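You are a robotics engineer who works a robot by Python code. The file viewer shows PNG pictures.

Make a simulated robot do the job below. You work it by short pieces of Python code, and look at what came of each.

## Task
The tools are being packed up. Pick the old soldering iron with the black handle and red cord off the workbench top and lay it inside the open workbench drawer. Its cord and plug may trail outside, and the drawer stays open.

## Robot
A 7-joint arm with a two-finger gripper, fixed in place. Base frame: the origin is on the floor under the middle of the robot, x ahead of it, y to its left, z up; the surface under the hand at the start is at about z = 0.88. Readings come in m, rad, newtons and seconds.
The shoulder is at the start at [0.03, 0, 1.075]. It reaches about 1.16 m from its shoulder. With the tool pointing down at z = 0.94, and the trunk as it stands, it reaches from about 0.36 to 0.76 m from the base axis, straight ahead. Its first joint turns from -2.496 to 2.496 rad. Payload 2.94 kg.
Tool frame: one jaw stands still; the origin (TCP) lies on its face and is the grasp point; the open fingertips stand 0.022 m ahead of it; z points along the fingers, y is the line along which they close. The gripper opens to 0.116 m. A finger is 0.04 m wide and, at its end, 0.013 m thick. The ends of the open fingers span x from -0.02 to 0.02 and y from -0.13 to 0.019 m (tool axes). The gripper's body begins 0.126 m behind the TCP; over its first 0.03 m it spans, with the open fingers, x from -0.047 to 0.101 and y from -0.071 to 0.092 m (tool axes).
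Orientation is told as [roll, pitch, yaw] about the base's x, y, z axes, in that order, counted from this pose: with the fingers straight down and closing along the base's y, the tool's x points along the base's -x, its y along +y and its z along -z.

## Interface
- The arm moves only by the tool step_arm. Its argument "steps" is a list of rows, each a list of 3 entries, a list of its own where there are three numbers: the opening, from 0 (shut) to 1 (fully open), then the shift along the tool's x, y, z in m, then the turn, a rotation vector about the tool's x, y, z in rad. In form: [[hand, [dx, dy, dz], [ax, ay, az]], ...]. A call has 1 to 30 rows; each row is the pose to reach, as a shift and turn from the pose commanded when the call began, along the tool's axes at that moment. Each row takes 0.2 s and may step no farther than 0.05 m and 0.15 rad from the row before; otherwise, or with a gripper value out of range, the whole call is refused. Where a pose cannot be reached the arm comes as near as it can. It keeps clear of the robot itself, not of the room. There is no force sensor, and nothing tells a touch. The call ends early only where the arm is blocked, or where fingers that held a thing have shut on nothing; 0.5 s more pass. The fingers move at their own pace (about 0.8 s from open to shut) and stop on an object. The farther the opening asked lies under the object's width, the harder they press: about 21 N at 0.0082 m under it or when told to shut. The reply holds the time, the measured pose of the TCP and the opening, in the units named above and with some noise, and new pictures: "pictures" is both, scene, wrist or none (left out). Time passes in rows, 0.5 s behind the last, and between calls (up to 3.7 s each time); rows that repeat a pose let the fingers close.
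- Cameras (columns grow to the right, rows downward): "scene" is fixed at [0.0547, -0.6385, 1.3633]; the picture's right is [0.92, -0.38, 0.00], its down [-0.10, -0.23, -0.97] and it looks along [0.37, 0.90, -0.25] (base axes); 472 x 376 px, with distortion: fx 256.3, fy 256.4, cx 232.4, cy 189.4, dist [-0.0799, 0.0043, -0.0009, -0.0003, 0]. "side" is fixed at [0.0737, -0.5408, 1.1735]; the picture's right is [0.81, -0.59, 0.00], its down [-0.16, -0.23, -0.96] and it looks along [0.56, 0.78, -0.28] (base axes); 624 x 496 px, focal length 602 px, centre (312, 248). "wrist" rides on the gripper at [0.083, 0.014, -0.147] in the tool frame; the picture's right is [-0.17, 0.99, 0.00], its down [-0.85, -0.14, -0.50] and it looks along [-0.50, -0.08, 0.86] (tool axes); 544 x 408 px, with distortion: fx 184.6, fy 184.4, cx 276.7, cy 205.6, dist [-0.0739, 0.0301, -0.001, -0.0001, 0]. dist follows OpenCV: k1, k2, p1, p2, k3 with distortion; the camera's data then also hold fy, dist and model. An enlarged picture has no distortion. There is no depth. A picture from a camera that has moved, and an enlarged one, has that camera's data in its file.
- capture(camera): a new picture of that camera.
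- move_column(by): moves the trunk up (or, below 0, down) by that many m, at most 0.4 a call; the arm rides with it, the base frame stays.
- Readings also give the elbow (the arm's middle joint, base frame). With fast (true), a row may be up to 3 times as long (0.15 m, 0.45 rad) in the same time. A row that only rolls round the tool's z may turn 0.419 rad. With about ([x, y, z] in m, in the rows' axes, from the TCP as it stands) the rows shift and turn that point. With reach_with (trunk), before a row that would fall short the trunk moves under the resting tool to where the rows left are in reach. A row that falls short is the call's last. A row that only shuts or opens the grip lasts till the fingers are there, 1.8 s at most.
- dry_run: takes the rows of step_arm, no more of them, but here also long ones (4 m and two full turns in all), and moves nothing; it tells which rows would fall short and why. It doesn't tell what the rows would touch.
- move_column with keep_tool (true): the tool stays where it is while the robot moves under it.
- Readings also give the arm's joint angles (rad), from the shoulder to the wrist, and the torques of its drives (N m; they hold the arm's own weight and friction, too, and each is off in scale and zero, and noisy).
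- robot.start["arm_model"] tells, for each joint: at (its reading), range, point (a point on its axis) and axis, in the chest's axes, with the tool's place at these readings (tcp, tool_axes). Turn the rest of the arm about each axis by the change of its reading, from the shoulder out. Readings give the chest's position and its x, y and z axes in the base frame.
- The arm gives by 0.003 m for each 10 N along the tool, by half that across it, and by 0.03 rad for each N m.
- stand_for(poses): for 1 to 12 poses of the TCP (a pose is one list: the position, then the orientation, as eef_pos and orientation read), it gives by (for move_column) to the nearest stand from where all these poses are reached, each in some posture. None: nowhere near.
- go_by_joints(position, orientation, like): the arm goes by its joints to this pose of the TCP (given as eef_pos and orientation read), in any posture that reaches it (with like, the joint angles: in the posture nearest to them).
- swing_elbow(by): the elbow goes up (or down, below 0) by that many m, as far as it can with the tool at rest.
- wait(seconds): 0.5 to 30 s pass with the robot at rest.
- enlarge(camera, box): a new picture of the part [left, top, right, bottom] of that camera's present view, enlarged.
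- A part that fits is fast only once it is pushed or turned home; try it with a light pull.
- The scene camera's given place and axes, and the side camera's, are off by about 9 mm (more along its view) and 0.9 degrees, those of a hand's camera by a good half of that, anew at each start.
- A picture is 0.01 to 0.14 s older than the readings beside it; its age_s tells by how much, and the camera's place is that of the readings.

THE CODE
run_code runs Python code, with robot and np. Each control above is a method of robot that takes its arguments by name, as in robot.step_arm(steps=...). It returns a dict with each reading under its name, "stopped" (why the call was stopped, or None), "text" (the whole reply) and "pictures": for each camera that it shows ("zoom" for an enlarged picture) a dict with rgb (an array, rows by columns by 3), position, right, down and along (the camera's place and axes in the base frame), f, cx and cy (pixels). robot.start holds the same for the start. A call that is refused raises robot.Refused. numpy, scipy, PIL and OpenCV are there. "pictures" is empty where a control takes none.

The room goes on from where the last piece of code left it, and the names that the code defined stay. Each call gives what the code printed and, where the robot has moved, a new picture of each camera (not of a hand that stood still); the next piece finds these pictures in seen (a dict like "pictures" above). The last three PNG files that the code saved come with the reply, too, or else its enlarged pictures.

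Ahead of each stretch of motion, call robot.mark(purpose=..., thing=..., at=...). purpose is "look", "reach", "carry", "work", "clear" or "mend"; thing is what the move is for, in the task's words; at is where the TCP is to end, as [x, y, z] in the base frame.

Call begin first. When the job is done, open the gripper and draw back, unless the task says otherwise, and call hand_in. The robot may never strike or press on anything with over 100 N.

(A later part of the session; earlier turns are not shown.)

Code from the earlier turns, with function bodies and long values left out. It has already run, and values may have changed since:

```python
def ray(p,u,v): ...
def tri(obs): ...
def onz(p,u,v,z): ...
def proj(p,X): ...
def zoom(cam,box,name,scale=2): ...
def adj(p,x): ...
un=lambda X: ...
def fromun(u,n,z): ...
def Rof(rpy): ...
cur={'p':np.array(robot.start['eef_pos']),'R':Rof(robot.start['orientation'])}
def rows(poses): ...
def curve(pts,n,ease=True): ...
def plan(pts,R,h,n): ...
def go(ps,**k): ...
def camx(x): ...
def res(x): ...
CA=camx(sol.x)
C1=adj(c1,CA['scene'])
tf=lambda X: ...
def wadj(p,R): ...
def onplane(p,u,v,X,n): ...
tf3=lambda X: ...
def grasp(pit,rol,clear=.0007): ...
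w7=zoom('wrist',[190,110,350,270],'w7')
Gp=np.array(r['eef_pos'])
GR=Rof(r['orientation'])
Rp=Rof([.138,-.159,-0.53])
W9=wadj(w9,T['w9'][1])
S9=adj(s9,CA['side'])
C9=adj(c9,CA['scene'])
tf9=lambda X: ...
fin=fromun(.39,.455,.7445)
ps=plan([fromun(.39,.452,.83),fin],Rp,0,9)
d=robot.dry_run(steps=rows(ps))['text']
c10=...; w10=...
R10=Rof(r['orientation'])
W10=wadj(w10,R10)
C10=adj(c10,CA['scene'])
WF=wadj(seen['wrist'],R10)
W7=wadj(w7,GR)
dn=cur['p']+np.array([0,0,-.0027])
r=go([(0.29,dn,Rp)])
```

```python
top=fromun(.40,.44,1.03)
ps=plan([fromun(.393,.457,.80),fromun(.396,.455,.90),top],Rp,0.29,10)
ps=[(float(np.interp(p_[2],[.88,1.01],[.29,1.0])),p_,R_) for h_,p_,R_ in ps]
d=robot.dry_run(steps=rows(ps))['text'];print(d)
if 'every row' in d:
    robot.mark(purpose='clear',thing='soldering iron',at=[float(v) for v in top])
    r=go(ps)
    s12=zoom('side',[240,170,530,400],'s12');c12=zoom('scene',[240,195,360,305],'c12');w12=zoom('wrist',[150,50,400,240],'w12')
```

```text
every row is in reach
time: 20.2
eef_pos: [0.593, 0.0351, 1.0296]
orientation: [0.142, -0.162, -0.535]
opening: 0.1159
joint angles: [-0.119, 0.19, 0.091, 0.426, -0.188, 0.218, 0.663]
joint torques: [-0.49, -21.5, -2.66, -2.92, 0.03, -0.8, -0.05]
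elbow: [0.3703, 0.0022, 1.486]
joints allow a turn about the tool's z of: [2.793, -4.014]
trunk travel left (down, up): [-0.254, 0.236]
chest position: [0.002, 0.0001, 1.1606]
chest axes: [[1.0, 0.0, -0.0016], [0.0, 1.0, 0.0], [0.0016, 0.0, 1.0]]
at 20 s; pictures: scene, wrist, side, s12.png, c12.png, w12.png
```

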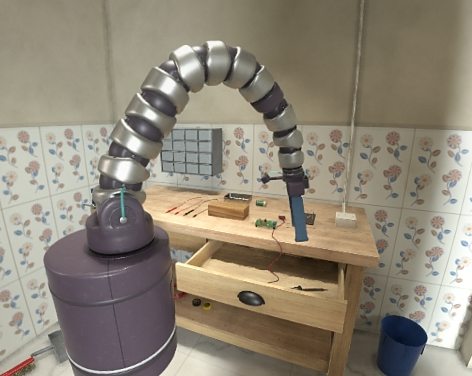

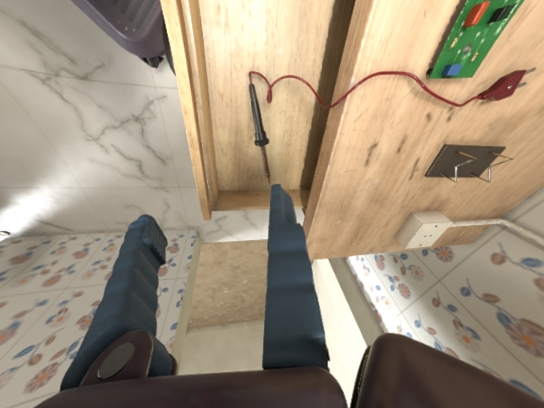

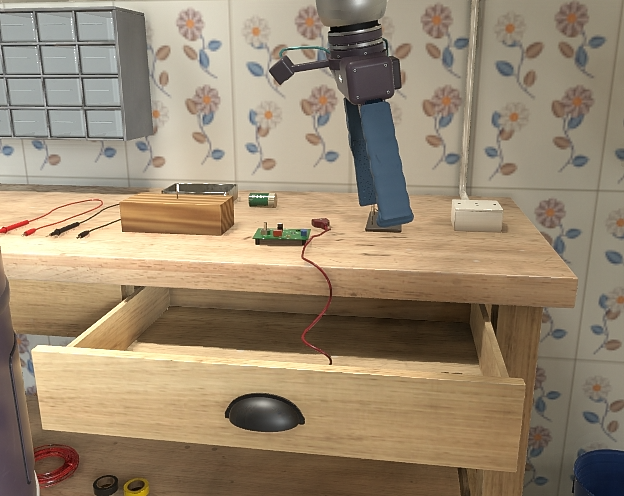

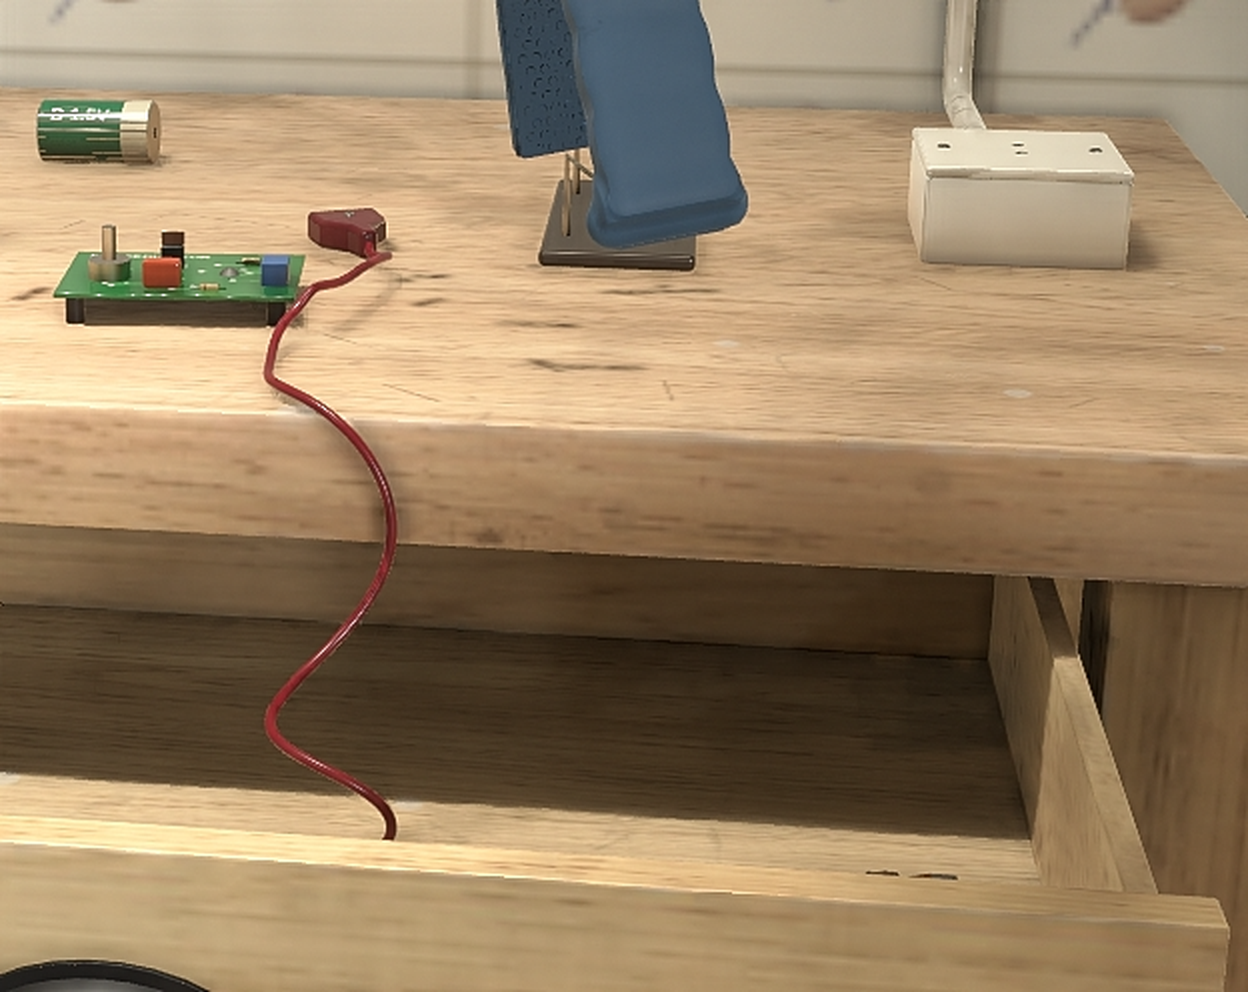

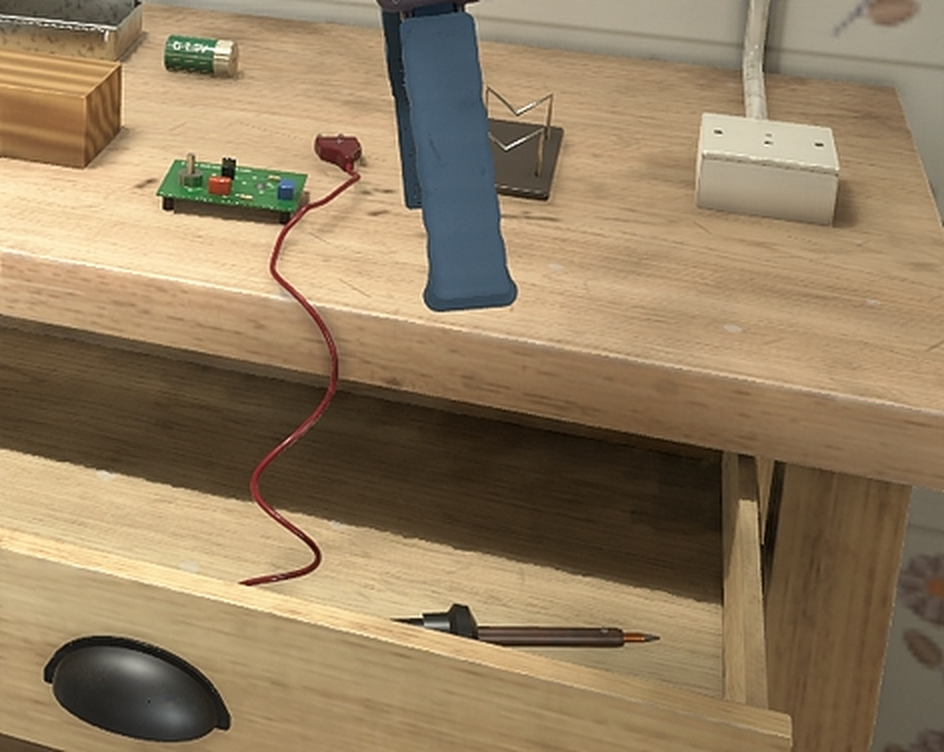

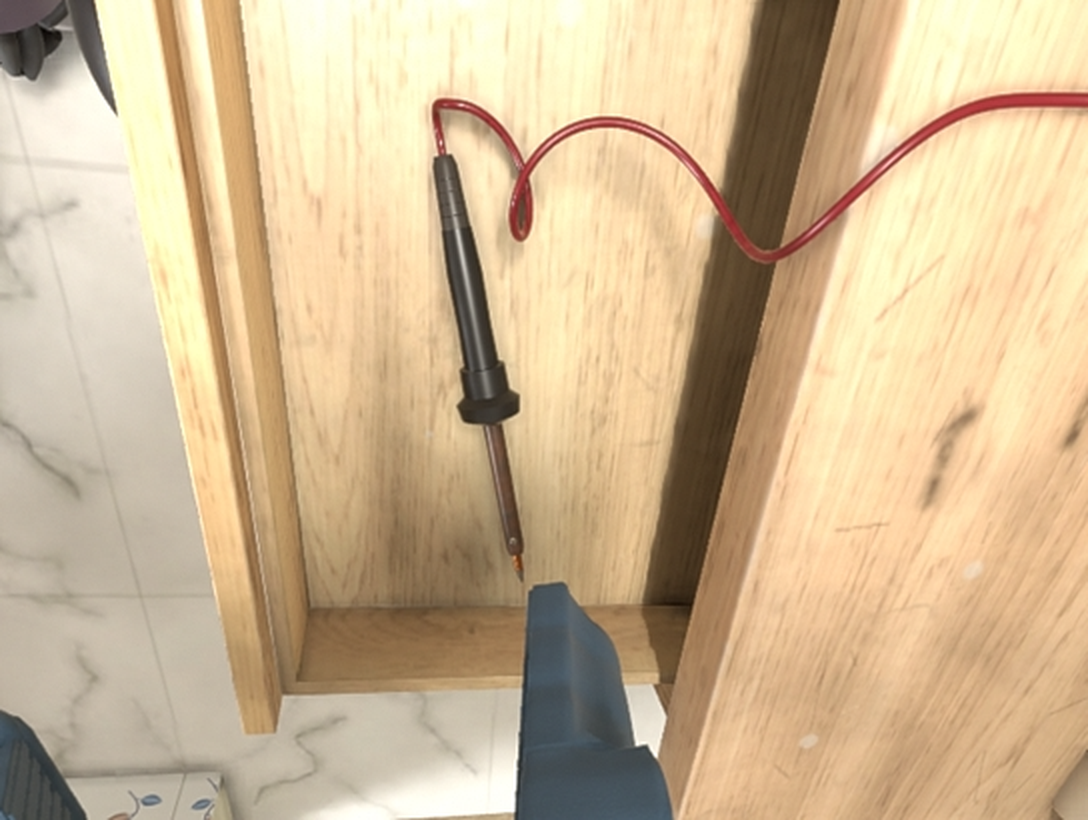

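Request:
hand_in()

```text
Handed in.
```

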